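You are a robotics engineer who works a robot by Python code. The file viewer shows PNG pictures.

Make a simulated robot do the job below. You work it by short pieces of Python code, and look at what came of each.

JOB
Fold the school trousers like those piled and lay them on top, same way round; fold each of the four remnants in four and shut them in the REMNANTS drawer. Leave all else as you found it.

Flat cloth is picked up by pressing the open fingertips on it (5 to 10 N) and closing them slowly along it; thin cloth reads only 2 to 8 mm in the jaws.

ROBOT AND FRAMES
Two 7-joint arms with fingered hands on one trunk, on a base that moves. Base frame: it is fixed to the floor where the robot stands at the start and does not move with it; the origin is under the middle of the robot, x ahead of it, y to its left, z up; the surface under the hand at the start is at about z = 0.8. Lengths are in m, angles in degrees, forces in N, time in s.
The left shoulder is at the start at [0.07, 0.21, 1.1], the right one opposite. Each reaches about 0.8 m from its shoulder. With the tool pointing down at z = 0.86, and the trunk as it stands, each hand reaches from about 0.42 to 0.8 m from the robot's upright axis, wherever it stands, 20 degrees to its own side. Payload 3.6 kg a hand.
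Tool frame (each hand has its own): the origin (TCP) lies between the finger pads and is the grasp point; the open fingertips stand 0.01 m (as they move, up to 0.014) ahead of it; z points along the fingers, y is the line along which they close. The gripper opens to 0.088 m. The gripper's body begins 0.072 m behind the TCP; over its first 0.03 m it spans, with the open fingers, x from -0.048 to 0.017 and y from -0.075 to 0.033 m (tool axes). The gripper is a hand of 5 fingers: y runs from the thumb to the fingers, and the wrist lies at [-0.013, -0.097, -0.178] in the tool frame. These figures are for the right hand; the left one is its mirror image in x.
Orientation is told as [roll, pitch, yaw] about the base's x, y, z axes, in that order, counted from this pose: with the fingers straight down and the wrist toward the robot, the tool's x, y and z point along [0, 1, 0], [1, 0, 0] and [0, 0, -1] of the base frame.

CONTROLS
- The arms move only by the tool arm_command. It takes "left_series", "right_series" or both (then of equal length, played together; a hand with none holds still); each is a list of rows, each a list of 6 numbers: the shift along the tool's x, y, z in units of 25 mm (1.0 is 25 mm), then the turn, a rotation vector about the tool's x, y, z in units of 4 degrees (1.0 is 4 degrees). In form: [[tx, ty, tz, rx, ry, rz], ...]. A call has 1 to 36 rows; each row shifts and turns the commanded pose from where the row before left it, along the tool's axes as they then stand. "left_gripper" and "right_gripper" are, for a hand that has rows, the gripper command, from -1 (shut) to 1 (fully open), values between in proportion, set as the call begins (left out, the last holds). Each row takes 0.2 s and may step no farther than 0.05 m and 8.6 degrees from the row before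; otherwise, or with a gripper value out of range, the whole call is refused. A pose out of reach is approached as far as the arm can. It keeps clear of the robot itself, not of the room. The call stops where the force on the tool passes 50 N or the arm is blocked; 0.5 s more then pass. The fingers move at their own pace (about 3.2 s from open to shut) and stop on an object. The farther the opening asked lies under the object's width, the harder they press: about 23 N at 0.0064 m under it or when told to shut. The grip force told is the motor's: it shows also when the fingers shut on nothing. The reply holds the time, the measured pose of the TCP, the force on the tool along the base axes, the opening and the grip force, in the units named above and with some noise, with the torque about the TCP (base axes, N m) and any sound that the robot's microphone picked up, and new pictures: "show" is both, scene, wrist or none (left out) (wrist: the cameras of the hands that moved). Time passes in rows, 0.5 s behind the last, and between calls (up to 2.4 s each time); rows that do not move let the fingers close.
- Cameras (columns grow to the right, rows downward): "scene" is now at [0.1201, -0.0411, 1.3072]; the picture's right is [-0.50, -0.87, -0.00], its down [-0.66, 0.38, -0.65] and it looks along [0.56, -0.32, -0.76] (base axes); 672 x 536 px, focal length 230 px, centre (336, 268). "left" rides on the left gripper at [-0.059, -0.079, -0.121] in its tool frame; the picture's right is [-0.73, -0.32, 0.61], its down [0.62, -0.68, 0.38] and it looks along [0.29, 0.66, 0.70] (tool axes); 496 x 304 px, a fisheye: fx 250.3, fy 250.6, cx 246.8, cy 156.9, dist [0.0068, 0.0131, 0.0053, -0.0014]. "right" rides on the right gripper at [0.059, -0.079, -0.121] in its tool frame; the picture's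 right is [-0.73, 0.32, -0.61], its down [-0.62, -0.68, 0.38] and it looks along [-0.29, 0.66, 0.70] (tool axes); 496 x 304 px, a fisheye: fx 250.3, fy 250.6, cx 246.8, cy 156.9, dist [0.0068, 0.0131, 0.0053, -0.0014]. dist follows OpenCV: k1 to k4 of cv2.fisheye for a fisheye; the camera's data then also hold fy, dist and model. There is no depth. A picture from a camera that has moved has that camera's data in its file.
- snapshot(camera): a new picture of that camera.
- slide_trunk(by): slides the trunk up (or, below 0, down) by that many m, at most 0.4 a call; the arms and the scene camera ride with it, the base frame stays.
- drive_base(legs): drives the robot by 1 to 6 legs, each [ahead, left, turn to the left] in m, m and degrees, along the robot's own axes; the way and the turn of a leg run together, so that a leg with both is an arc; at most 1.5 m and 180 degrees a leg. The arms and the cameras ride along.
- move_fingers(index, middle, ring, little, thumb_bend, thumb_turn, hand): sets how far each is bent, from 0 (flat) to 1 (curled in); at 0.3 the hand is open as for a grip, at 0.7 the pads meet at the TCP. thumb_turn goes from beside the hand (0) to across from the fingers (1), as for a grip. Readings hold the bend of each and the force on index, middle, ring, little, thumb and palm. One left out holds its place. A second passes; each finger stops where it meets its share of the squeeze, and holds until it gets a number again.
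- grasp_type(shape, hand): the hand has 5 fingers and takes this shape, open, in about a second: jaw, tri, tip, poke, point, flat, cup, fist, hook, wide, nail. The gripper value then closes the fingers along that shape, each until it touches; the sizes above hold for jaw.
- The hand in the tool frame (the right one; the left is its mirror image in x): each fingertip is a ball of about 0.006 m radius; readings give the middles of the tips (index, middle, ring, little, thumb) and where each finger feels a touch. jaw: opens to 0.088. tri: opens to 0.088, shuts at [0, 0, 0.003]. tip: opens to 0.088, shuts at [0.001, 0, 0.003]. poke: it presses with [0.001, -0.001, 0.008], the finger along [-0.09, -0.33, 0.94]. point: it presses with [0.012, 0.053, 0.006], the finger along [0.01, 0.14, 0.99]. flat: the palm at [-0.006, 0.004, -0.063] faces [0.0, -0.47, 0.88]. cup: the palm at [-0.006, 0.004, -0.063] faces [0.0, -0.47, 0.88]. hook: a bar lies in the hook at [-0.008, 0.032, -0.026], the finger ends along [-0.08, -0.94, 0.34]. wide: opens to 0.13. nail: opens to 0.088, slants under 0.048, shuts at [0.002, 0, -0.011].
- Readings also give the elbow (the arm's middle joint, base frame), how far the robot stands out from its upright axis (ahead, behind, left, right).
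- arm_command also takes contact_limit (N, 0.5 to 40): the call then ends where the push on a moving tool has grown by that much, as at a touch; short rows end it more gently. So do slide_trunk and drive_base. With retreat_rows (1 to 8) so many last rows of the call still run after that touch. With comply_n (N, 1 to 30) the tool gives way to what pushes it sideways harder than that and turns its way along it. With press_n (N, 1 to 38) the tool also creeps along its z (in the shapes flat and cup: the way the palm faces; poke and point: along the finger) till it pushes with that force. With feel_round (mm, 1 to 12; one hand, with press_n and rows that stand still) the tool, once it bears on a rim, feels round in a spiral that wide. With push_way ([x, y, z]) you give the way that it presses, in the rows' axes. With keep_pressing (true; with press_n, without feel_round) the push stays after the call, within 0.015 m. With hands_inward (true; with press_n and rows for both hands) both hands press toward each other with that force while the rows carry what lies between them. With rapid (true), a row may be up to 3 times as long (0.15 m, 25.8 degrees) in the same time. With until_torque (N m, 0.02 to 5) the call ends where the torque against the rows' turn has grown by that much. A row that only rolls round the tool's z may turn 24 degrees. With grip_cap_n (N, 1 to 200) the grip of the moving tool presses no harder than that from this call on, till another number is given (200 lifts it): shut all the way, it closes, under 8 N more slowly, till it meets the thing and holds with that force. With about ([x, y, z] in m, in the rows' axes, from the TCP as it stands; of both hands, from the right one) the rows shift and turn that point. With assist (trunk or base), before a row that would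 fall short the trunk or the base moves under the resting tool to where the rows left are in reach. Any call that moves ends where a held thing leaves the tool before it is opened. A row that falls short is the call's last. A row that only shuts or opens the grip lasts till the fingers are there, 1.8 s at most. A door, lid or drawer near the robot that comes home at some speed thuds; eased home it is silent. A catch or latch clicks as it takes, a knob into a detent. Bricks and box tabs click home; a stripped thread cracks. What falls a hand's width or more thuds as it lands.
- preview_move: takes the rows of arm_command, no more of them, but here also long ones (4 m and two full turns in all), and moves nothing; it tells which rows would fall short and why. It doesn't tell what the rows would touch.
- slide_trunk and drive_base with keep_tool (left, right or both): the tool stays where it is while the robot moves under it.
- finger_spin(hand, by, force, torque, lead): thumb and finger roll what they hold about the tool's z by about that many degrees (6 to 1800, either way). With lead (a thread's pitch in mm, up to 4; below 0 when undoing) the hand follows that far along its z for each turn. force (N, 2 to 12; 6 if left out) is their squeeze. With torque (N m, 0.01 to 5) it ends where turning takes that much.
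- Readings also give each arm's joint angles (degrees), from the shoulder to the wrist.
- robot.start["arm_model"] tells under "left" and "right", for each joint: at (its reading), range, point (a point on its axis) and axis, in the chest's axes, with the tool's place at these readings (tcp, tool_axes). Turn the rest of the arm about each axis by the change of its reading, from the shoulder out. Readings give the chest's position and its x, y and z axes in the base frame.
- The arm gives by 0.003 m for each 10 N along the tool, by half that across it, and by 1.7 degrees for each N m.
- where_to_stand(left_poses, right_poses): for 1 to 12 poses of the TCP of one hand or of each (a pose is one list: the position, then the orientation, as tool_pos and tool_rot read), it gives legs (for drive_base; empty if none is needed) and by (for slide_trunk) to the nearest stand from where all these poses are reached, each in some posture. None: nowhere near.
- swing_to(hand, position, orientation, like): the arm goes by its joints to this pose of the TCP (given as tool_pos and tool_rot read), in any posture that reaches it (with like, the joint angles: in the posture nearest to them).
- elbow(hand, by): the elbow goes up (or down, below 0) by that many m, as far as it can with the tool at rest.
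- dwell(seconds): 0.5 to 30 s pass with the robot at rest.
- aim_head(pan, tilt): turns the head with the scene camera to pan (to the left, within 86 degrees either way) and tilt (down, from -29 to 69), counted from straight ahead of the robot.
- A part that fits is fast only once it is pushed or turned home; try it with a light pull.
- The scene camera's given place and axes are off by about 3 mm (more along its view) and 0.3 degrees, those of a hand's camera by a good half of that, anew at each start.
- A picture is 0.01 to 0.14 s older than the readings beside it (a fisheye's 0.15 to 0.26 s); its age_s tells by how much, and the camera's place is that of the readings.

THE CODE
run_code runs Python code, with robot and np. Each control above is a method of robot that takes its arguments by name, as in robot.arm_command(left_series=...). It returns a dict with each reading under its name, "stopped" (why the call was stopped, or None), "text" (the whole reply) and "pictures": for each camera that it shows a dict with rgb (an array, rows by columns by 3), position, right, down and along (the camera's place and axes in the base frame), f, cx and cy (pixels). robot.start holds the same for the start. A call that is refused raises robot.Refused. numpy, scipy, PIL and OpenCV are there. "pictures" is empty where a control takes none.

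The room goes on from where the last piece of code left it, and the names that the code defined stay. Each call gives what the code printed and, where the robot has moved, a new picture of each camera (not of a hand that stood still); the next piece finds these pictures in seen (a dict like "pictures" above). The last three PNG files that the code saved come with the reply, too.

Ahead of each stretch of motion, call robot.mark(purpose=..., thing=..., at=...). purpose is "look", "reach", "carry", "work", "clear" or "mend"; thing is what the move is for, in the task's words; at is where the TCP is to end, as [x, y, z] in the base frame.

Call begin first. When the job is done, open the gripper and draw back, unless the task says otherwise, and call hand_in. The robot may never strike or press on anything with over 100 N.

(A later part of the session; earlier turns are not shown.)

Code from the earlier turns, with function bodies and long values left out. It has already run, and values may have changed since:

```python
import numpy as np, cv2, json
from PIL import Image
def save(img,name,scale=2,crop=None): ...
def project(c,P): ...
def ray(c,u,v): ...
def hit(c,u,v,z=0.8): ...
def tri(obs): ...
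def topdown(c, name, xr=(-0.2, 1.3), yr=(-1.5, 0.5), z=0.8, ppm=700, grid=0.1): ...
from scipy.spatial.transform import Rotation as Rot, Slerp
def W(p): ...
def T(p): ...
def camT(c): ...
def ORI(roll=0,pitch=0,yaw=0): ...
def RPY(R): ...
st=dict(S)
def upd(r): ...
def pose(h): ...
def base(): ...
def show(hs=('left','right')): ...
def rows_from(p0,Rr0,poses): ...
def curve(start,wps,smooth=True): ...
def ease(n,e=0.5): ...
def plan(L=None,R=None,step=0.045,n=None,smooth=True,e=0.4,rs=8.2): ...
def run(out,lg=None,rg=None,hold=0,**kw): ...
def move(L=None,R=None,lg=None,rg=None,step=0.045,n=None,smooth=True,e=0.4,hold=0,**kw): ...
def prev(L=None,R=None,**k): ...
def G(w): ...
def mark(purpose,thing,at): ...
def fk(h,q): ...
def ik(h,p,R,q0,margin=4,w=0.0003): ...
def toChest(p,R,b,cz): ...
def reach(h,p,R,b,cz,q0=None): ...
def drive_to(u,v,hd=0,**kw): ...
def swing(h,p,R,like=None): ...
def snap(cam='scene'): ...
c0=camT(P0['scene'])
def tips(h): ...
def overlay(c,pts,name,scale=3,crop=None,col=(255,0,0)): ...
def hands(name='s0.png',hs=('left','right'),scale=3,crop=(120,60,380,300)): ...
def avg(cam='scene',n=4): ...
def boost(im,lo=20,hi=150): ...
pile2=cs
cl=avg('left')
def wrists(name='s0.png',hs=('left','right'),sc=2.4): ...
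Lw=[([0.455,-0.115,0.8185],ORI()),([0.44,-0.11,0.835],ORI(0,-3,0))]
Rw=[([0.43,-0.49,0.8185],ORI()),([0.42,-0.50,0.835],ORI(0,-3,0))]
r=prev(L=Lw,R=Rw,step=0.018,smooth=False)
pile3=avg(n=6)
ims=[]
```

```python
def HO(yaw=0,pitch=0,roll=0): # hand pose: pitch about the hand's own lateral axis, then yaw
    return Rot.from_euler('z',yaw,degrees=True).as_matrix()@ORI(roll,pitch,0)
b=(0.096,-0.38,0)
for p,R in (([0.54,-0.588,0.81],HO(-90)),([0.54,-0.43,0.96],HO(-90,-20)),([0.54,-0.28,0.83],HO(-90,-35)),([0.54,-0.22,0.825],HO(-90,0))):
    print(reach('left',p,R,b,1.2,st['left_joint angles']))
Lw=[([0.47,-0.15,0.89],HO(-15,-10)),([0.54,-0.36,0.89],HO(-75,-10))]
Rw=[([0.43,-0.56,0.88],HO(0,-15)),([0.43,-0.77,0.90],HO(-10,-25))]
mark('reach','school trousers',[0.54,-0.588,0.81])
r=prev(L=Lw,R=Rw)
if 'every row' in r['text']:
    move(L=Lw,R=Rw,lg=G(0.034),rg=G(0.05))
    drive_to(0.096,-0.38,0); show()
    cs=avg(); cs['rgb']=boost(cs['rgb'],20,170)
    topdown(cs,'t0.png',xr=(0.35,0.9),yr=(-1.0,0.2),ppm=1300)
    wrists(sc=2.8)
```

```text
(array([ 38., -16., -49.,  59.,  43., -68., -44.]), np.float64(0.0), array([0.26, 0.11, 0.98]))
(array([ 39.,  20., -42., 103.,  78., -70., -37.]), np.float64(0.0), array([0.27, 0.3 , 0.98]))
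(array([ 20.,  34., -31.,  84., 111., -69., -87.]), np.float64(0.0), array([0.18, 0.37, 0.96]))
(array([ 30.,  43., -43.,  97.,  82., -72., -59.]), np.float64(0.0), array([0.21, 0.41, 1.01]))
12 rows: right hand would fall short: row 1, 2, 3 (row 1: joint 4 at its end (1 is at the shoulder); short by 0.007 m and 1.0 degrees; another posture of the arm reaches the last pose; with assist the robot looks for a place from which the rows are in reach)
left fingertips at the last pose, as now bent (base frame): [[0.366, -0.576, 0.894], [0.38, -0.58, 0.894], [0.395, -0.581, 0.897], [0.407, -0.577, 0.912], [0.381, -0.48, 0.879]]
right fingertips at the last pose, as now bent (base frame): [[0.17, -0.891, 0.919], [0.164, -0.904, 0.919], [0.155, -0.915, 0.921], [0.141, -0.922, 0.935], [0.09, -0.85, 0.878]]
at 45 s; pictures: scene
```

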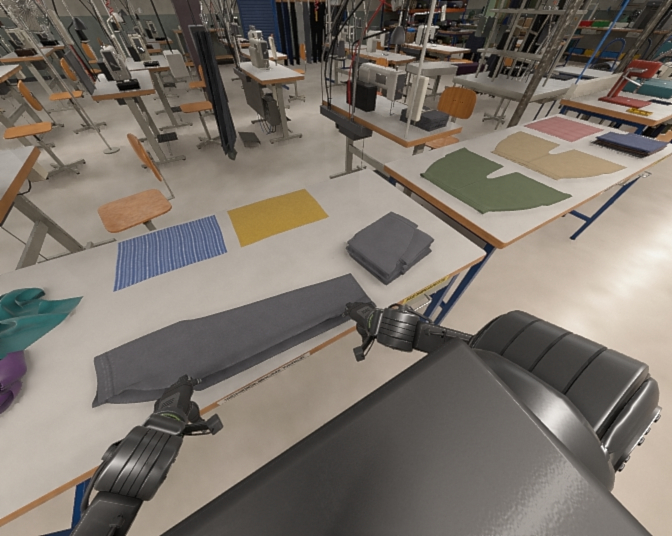

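```python
Lw=[([0.47,-0.14,0.88],HO(-15,-10)),([0.54,-0.29,0.89],HO(-75,-10))]
Rw=[([0.445,-0.58,0.86],HO(0,-15)),([0.445,-0.70,0.905],HO(-10,-38))]
mark('reach','school trousers',[0.54,-0.588,0.81])
r=prev(L=Lw,R=Rw)
if 'every row' in r['text']:
    move(L=Lw,R=Rw,lg=G(0.034),rg=G(0.05))
    drive_to(0.096,-0.45,0); show()
    cs=avg(); cs['rgb']=boost(cs['rgb'],20,170)
    topdown(cs,'t0.png',xr=(0.35,0.9),yr=(-1.0,0.2),ppm=1300)
    wrists(sc=2.8)
```

```text
12 rows: every row is in reach
left fingertips at the last pose, as now bent (base frame): [[0.391, -0.511, 0.894], [0.405, -0.514, 0.894], [0.42, -0.515, 0.897], [0.432, -0.512, 0.912], [0.406, -0.415, 0.879]]
right fingertips at the last pose, as now bent (base frame): [[0.204, -0.828, 0.934], [0.198, -0.841, 0.933], [0.189, -0.852, 0.936], [0.172, -0.857, 0.947], [0.134, -0.793, 0.873]]
t 50.0 stopped None base [ 0.095 -0.45   0.549] chest z 1.201
  left [ 0.5414 -0.4583  0.8885] [  0.   -9.7 -75.1] F [ 0.3  0.6 -0.1] open 0.0346 grip 0.1 ff [0.0, 0.0, 0.1, 0.0, 0.1, 0.0] q [37.7, 30.0, -53.4, 107.8, 63.6, -60.3, -20.0]
  right [ 0.448  -0.8681  0.905 ] [  0.  -38.3  -9.6] F [ 0.1 -0.6 -1.1] open 0.0506 grip 0.1 ff [0.0, 0.0, 0.0, 0.0, 0.0, 0.0] q [-55.9, 33.2, 30.3, 130.7, -12.3, -14.1, 57.9]
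at 50 s; pictures: scene, right, left, t0.png, s0.png
```

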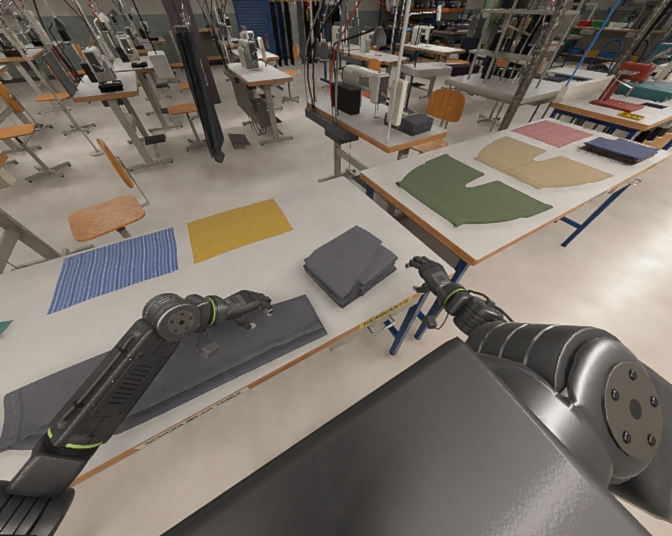

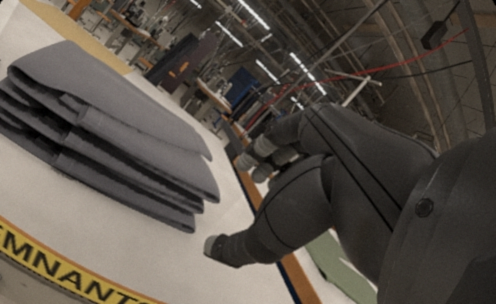

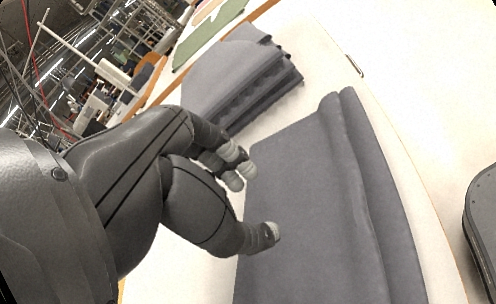

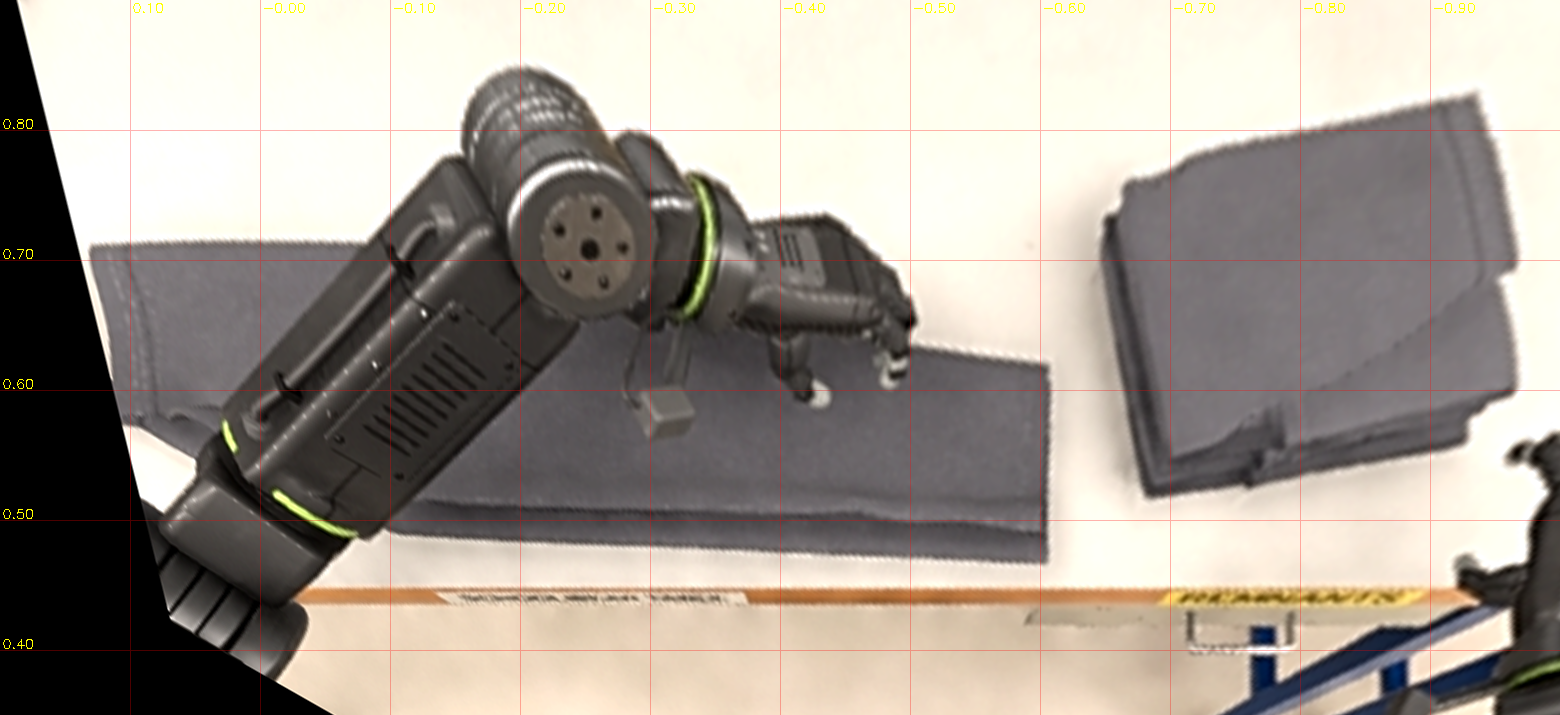

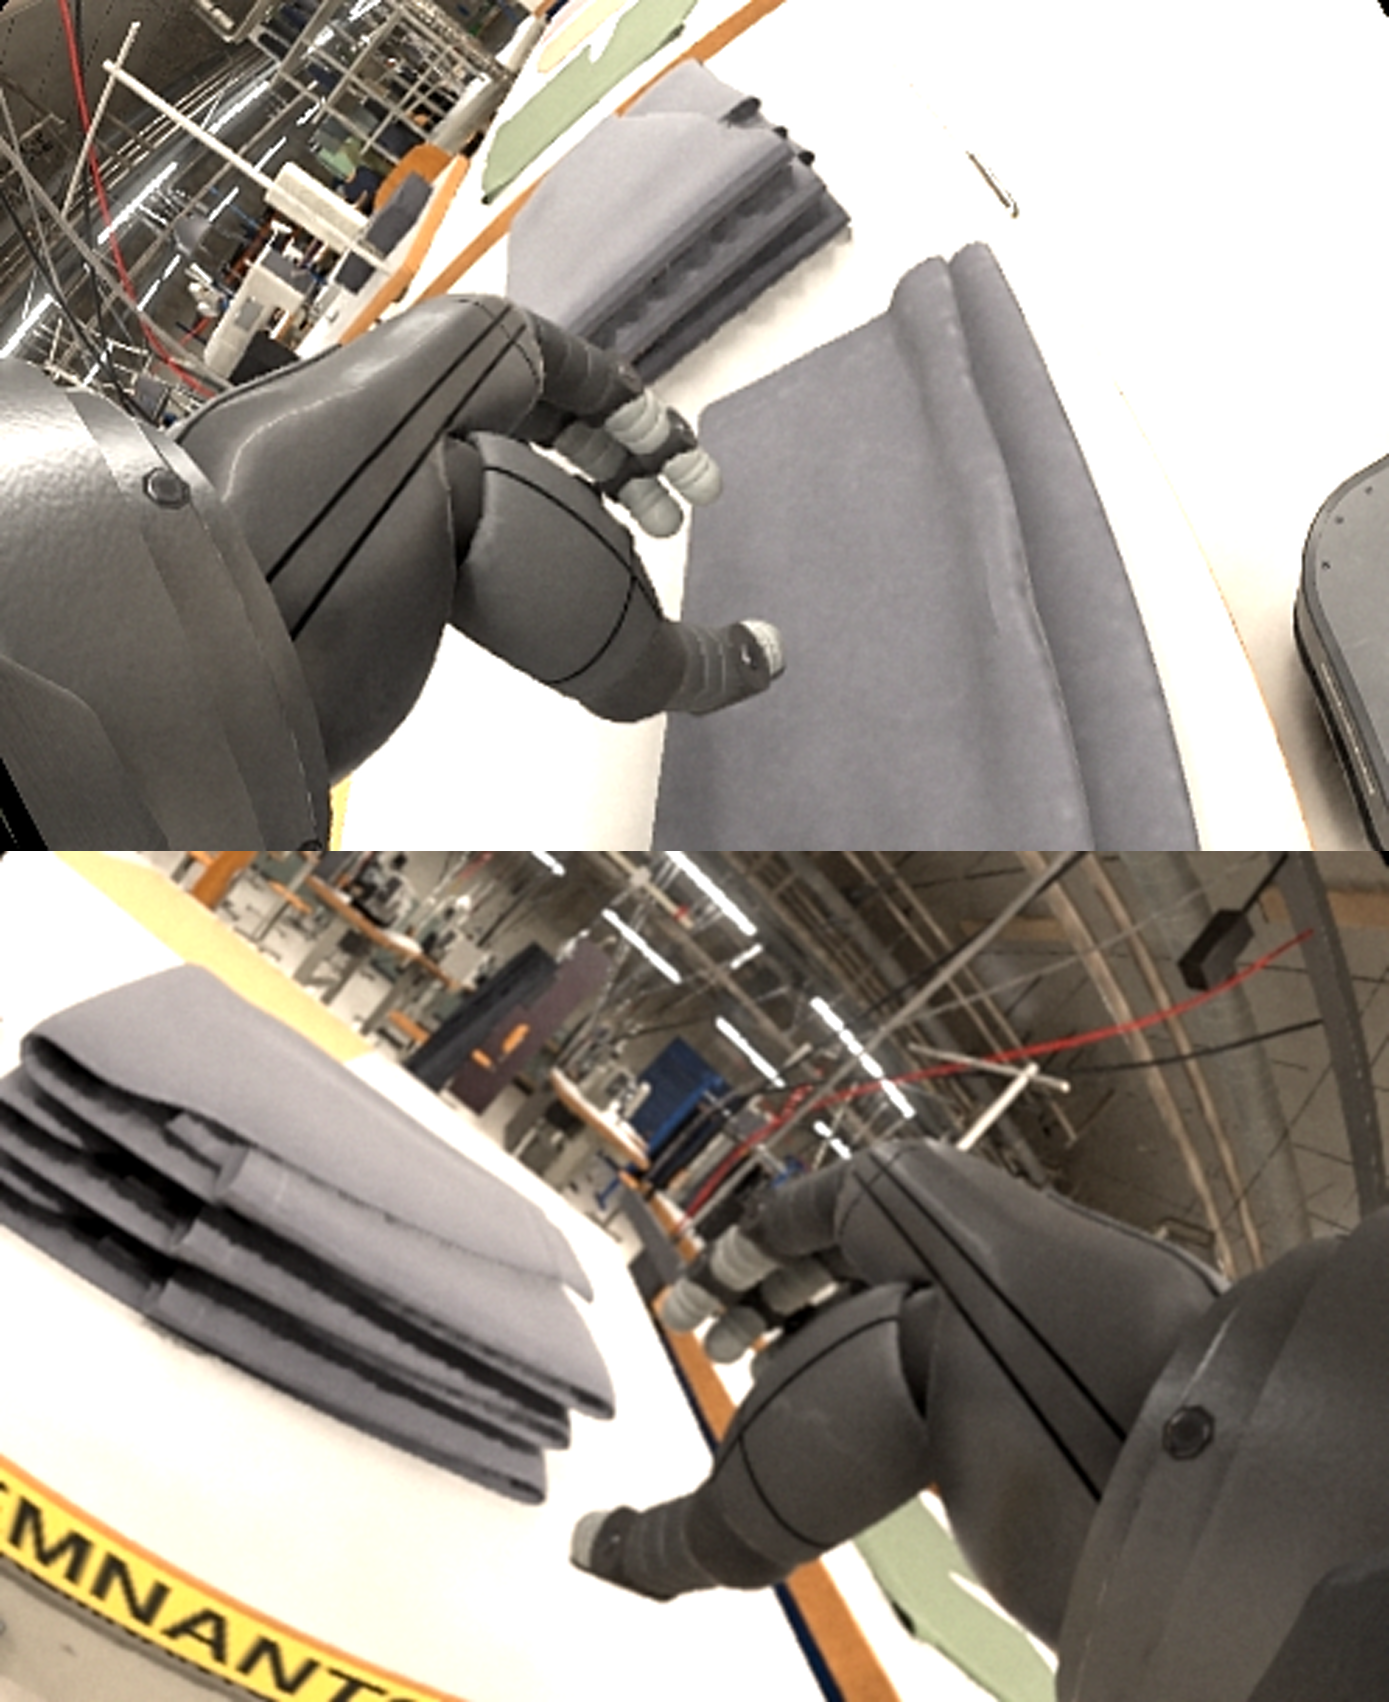

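```python
pr=avg('right',8); pilecam=pr
def virt(c,target,name=None,f=1500,size=(1400,900),gain=None):
    z=np.array(target,float)-c['position']; z/=np.linalg.norm(z); x=np.cross(z,[0,0,1]); x/=np.linalg.norm(x); y=np.cross(z,x)
    jj,ii=np.meshgrid(np.arange(size[0]),np.arange(size[1]))
    P=c['position']+z+((jj-size[0]/2)/f)[...,None]*x+((ii-size[1]/2)/f)[...,None]*y
    uv=project(c,P).astype(np.float32); im=cv2.remap(c['rgb'],uv[...,0],uv[...,1],cv2.INTER_CUBIC)
    if gain: im=boost(im,*gain)
    if name: Image.fromarray(im).save(name)
    return dict(position=c['position'],right=x,down=y,along=z,f=f,cx=size[0]/2,cy=size[1]/2,rgb=im)
vc=virt(pr,[0.55,-0.79,0.835],'s0.png',f=1150,size=(1600,800),gain=(0,120))
```

```text
at 50 s; pictures: s0.png
```

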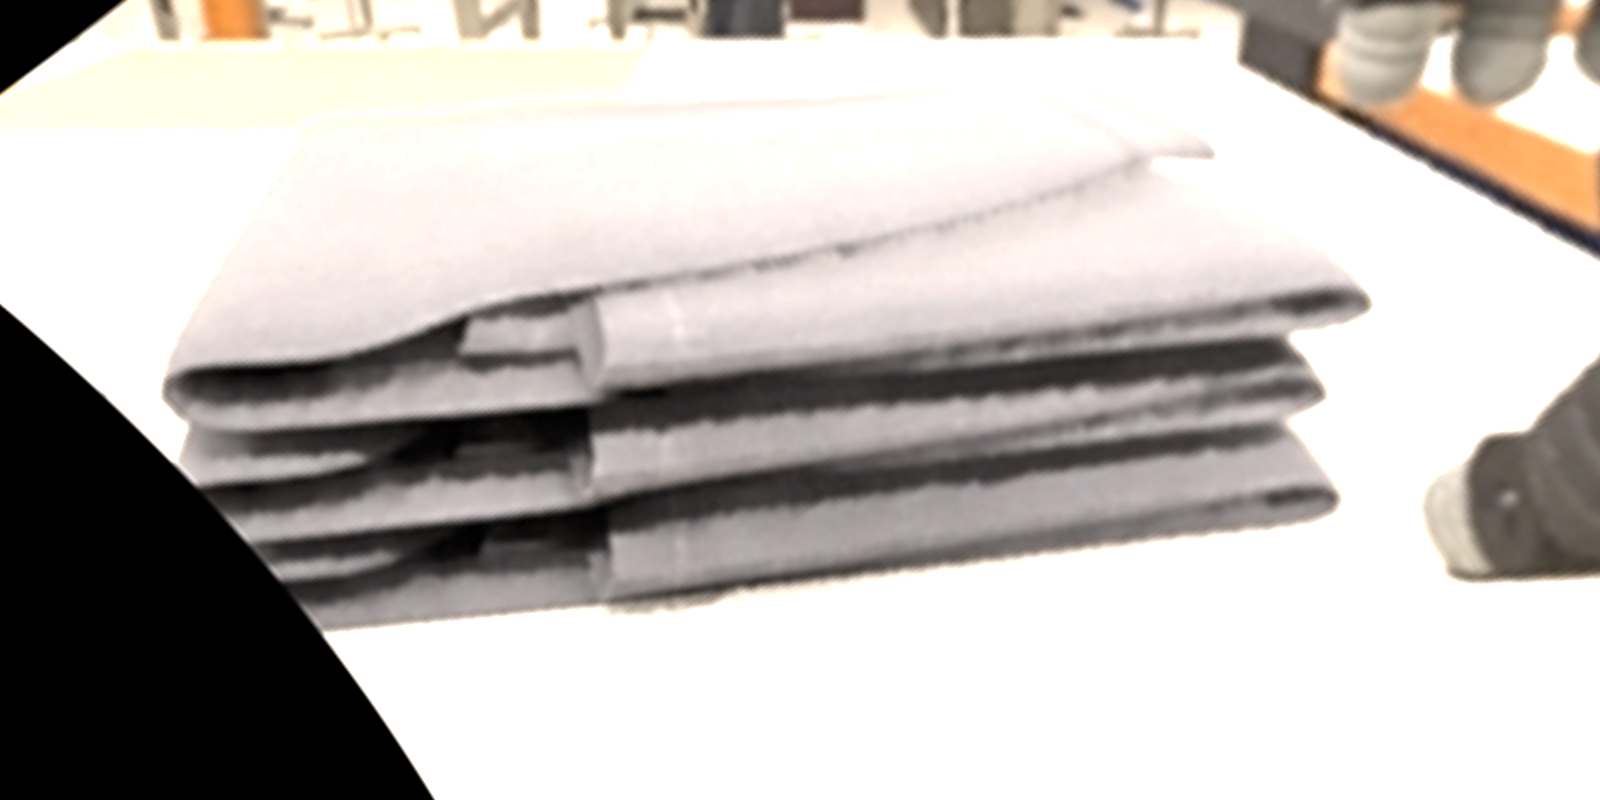

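```python
cl=avg('left')
print([np.round(hit(cl,u/2.8,v/2.8,0.807),3) for u,v in ((705,410),(800,360),(890,315),(975,243))])
Lw=[([0.54,-0.56,0.865],HO(-90,0)),([0.54,-0.586,0.83],HO(-90,0))]
r=prev(L=Lw)
def landing(hs,z=0.806,name='s0.png',sc=3,crop=(100,40,400,304)):
    ims=[]
    for h in hs:
        c=avg(h,2); c['rgb']=boost(c['rgb'],5,230 if h=='left' else 170); t=tips(h); g=t.copy(); g[:,2]=z
        ims.append(overlay(c,list(g),None,sc,crop))
    Image.fromarray(np.hstack(ims)).save(name)
if 'every row' in r['text']:
    move(L=Lw,step=0.035); show(('left',)); landing(('left',))
```

```text
[array([ 0.606, -0.608,  0.807]), array([ 0.552, -0.604,  0.807]), array([ 0.507, -0.599,  0.807]), array([ 0.461, -0.611,  0.807])]
4 rows: every row is in reach
left fingertips at the last pose, as now bent (base frame): [[0.283, -0.76, 0.827], [0.296, -0.765, 0.827], [0.309, -0.77, 0.829], [0.321, -0.776, 0.84], [0.304, -0.718, 0.828]]
t 51.6 stopped None base [ 0.095 -0.45   0.549] chest z 1.2014
  left [ 0.5397 -0.5865  0.83  ] [  0.1   0.1 -90.1] F [0.2 0.2 0.5] open 0.0346 grip 0.1 ff [0.0, 0.0, 0.0, 0.0, 0.0, 0.1] q [48.7, 5.3, -69.1, 78.7, 64.2, -61.6, -30.5]
at 52 s; pictures: scene, left, s0.png
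```

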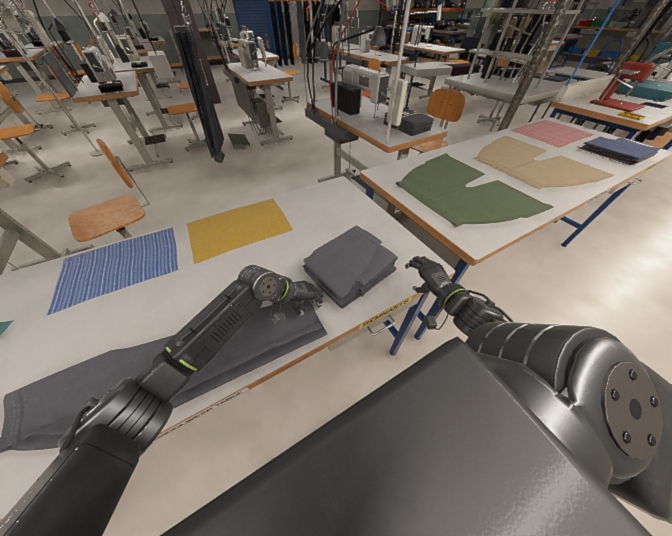

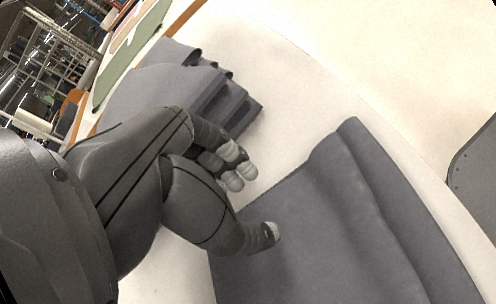

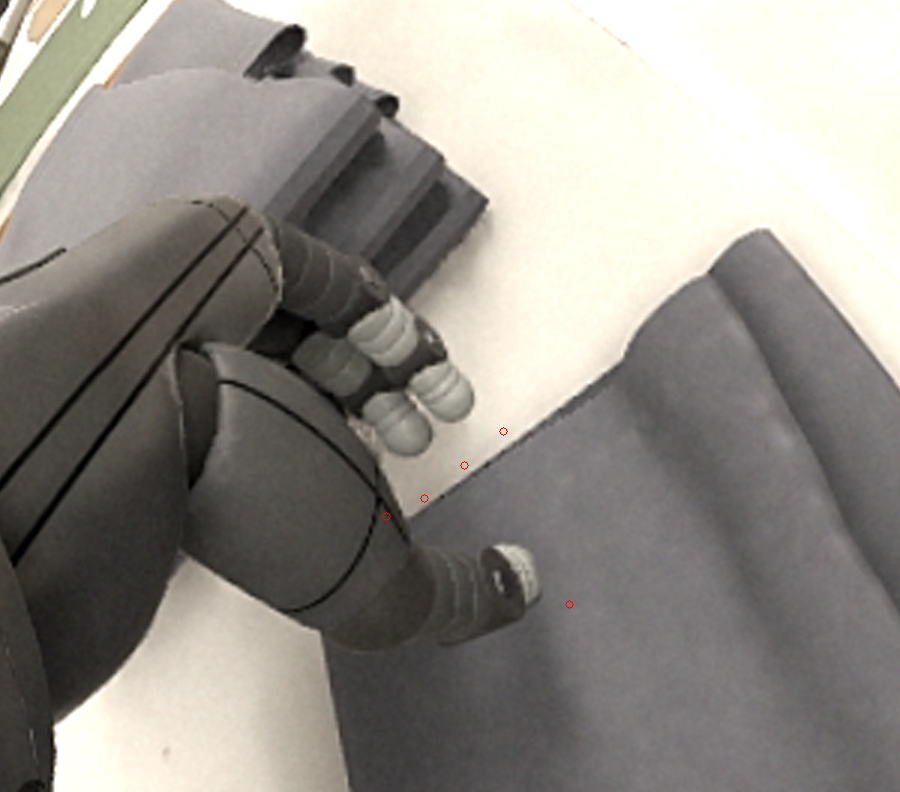

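```python
Z=[[0.]*6]
def pinch(hs,n=7,rows=7,z=0.816,xy=None):
    kw={}
    for h in hs:
        p,R=pose(h); q=p.copy(); q[2]=z
        if xy and h in xy: q[:2]=xy[h]
        kw['L' if h=='left' else 'R']=[(q,None)]
    move(step=0.02,**kw)
    upd(robot.arm_command(**{h+'_series':Z*3 for h in hs},press_n=n))
    print('pressed',[(np.round(pose(h)[0],4),st[h+'_force']) for h in hs])
    upd(robot.arm_command(**{h+'_series':Z*rows for h in hs},**{h+'_gripper':-1 for h in hs},press_n=n))
    print('shut',[(np.round(pose(h)[0],4),st[h+'_force'],st[h+'_opening'],st[h+'_grasp_force']) for h in hs])
pinch(('left',))
a=overlay(avg('left',2),[],None,2.4)
mark('work','school trousers',[0.54,-0.28,0.83])
move(L=[([0.54,-0.578,0.85],HO(-90,-3)),([0.54,-0.545,0.90],HO(-90,-10))],step=0.025); show(('left',))
b=overlay(avg('left',2),[],None,2.4)
Image.fromarray(np.vstack([a,b])).save('s0.png')
c=avg('right',3); virt(c,[0.55,-0.6,0.85],'s1.png',f=700,size=(900,600),gain=(0,150))
cs=avg(); save(boost(cs['rgb'],20,170),'s2.png',5,(170,240,370,400))
```

```text
pressed [(array([ 0.5398, -0.5863,  0.8121]), [0.1, -0.7, 6.6])]
shut [(array([ 0.5404, -0.5866,  0.8121]), [1.0, 0.5, 6.9], 0.0, 23.2)]
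t 58.4 stopped None base [ 0.095 -0.45   0.549] chest z 1.2014
  left [ 0.5403 -0.5445  0.8971] [ -0.1 -10.1 -89.8] F [ 0.   0.4 -1. ] open 0.0 grip 22.5 ff [0.0, 0.0, 0.0, 0.0, 0.1, 0.1] q [47.1, 16.4, -60.7, 93.8, 72.4, -62.2, -31.8]
at 58 s; pictures: scene, left, s0.png, s1.png, s2.png
```

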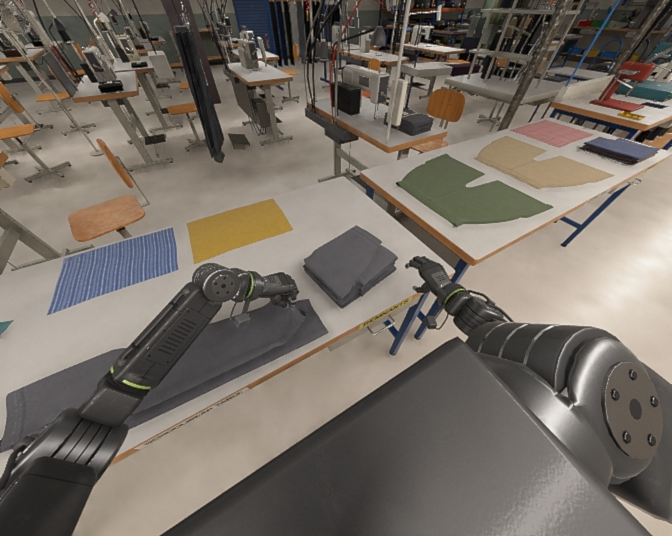

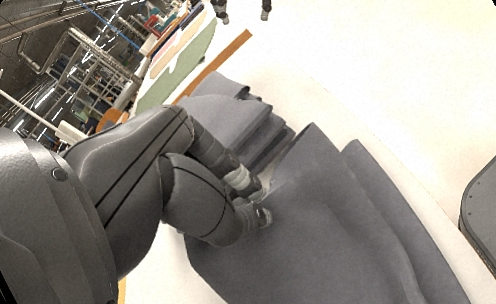

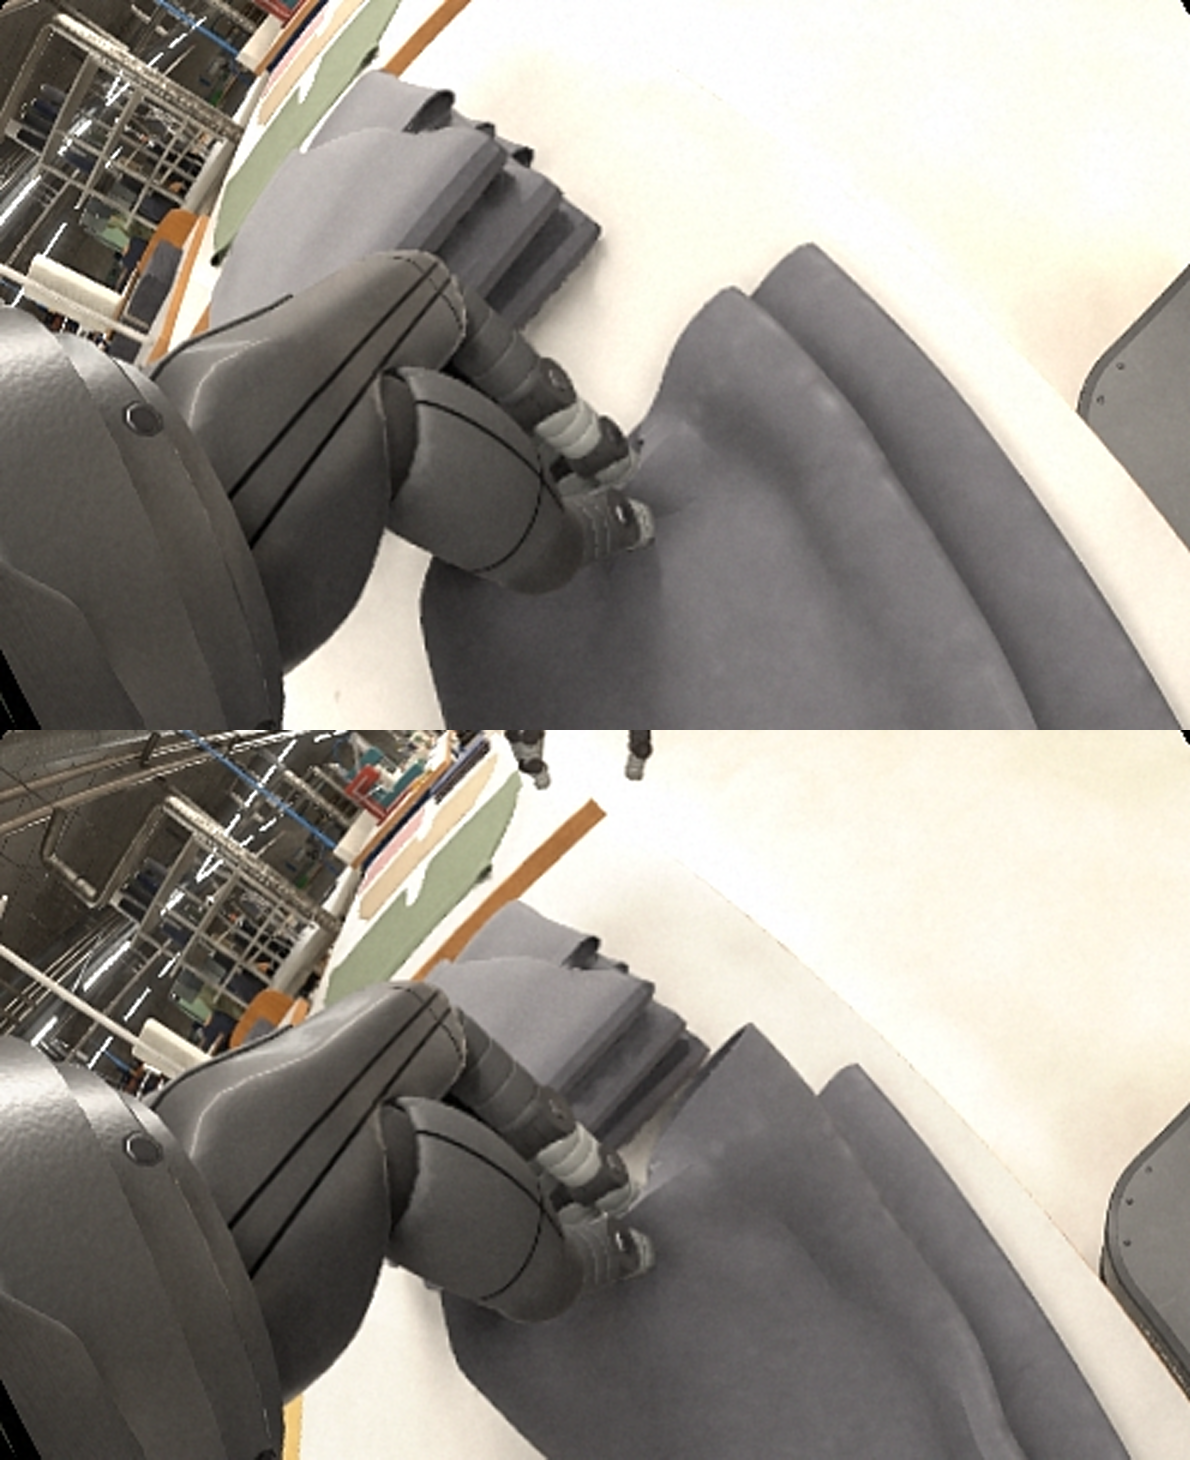

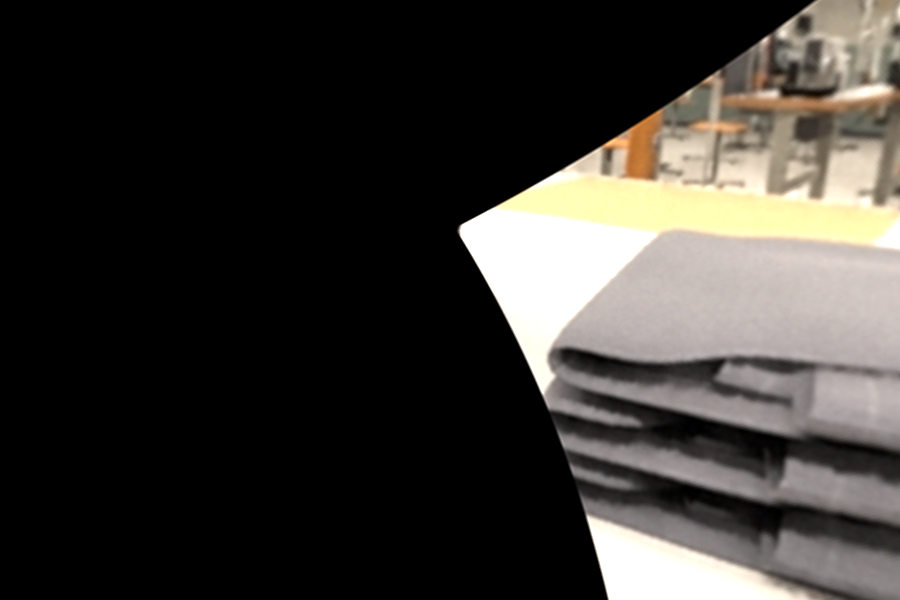

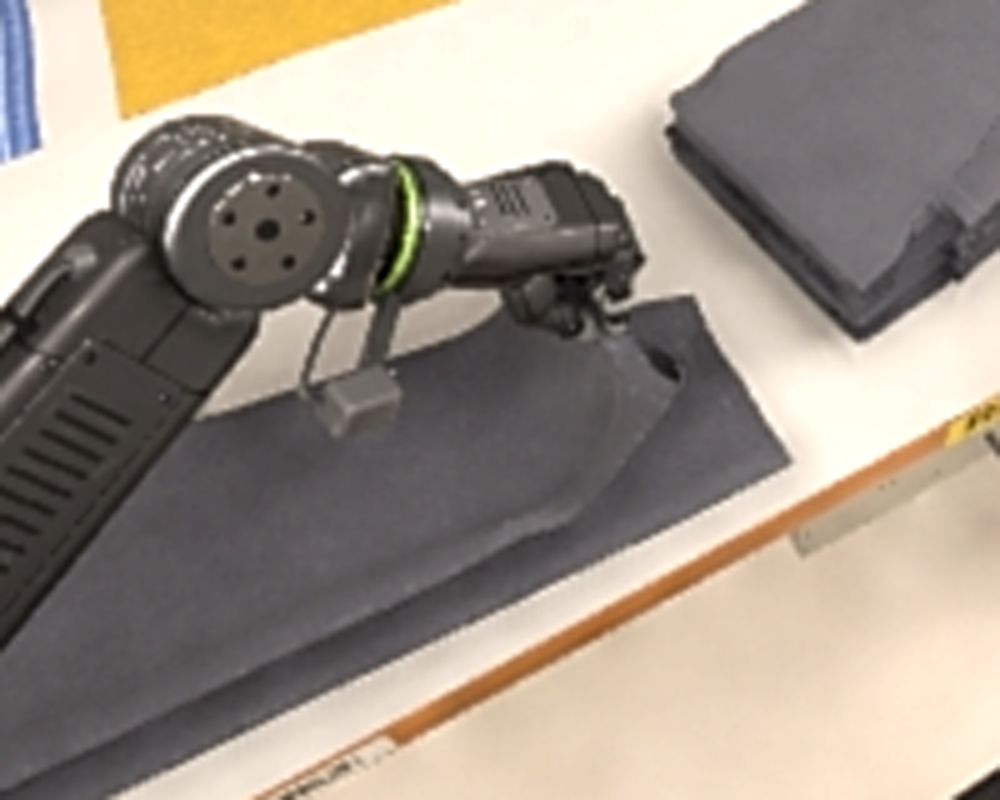

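```python
Lw=[([0.54,-0.45,0.925],HO(-90,-15)),([0.54,-0.36,0.90],HO(-90,-20)),([0.538,-0.30,0.855],HO(-90,-20)),([0.537,-0.284,0.828],HO(-90,-15))]
r=prev(L=Lw,step=0.03)
def look(xr=(0.35,0.9),yr=(-0.8,0.2),ppm=1400,z=0.8,name='t0.png',g=(20,170)):
    cs=avg(); cs['rgb']=boost(cs['rgb'],*g); topdown(cs,name,xr=xr,yr=yr,ppm=ppm,z=z); return cs
if 'every row' in r['text']:
    move(L=Lw,step=0.03); show(('left',)); look(); wrists(hs=('left',),sc=2.8)
```

```text
13 rows: every row is in reach
left fingertips at the last pose, as now bent (base frame): [[0.396, -0.455, 0.825], [0.409, -0.459, 0.824], [0.423, -0.463, 0.827], [0.435, -0.468, 0.838], [0.405, -0.446, 0.823]]
t 61.5 stopped None base [ 0.095 -0.45   0.549] chest z 1.2014
  left [ 0.537  -0.2836  0.8278] [ -0.1 -15.1 -90. ] F [-0.2  0.8 -0.1] open 0.0 grip 23.5 ff [0.1, 0.0, 0.0, 0.1, 0.1, 0.0] q [27.7, 47.6, -42.6, 92.0, 102.9, -64.8, -75.1]
at 62 s; pictures: scene, left, t0.png, s0.png
```

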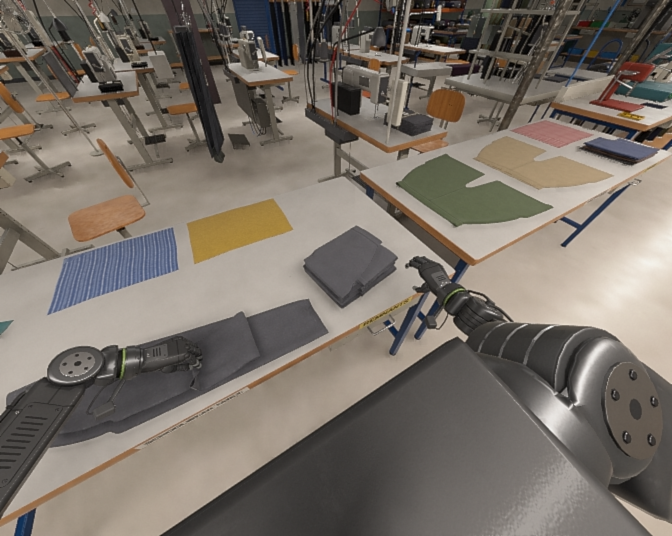

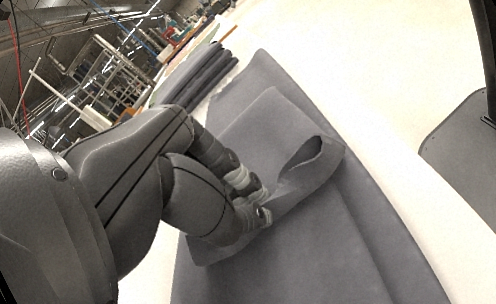

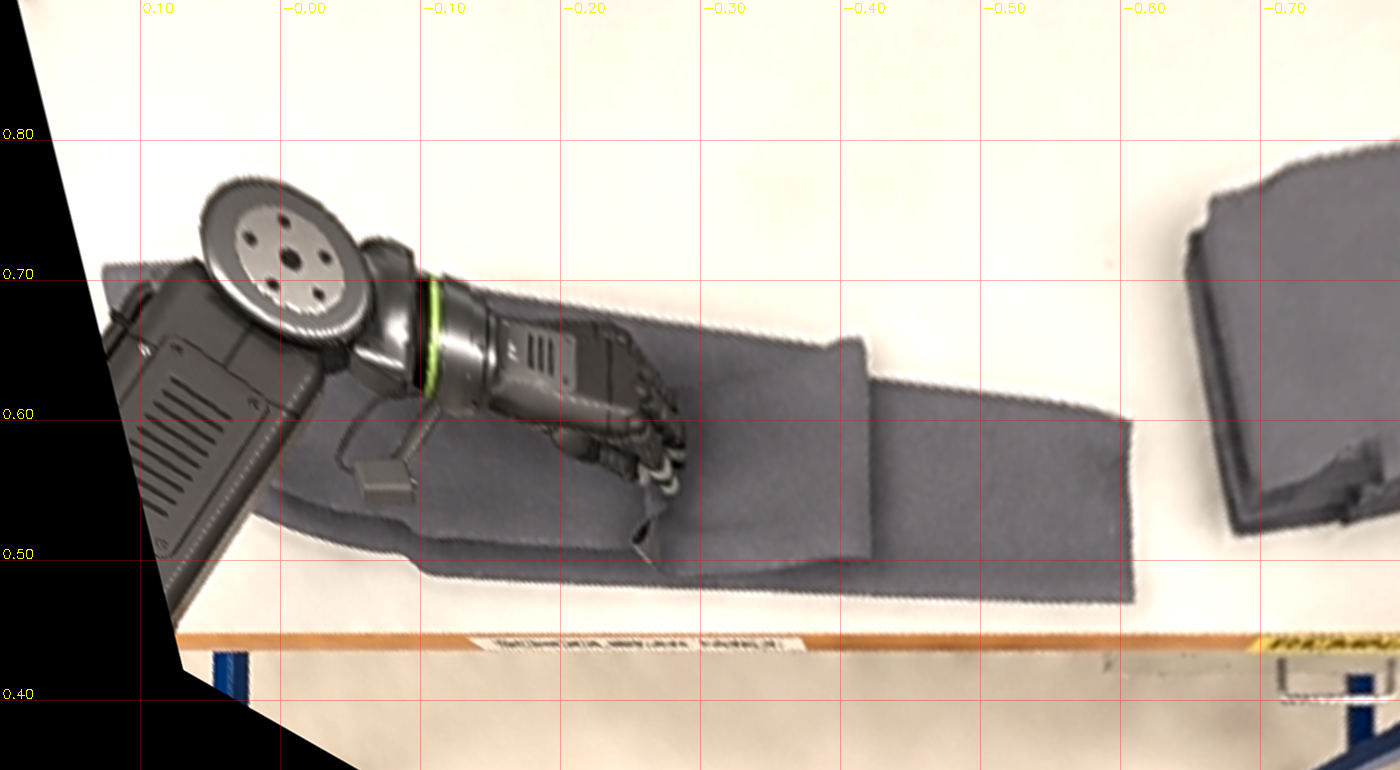

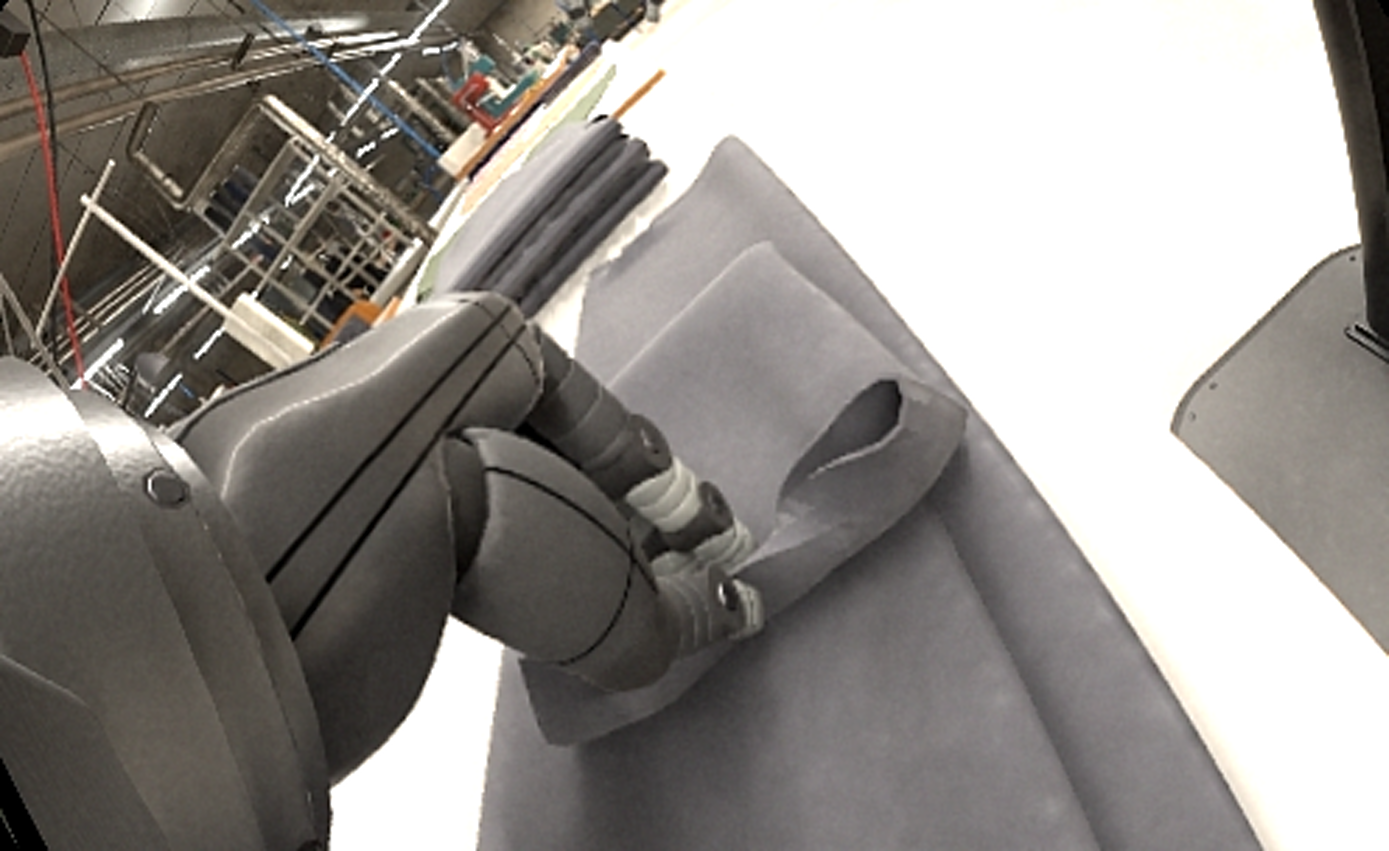

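```python
mark('work','school trousers',[0.537,-0.185,0.822])
upd(robot.arm_command(left_series=Z*2,left_gripper=G(0.04)))
move(L=[([0.537,-0.27,0.8225],HO(-90,-3)),([0.537,-0.19,0.822],HO(-90,0))],step=0.02,smooth=False)
wrists(hs=('left',),sc=2.4,name='s1.png')
mark('reach','school trousers',[0.535,-0.58,0.812])
Lw=[([0.537,-0.19,0.86],HO(-90,0)),([0.537,-0.30,0.885],HO(-90,0)),([0.533,-0.53,0.87],HO(-90,0)),([0.53,-0.582,0.83],HO(-90,0))]
r=prev(L=Lw)
if 'every row' in r['text']:
    move(L=Lw,lg=G(0.034)); show(('left',)); look(); landing(('left',),z=0.804)
```

```text
14 rows: every row is in reach
left fingertips at the last pose, as now bent (base frame): [[0.274, -0.755, 0.826], [0.288, -0.76, 0.826], [0.301, -0.765, 0.829], [0.312, -0.772, 0.839], [0.298, -0.707, 0.827]]
t 68.7 stopped None base [ 0.095 -0.45   0.549] chest z 1.2011
  left [ 0.5299 -0.5831  0.8292] [  0.    0.1 -90.2] F [0.2 0.5 0.3] open 0.0356 grip 0.1 ff [0.0, 0.0, 0.0, 0.0, 0.0, 0.0] q [47.2, 6.3, -68.5, 81.5, 62.7, -62.5, -29.4]
at 69 s; pictures: scene, left, s1.png, t0.png, s0.png
```

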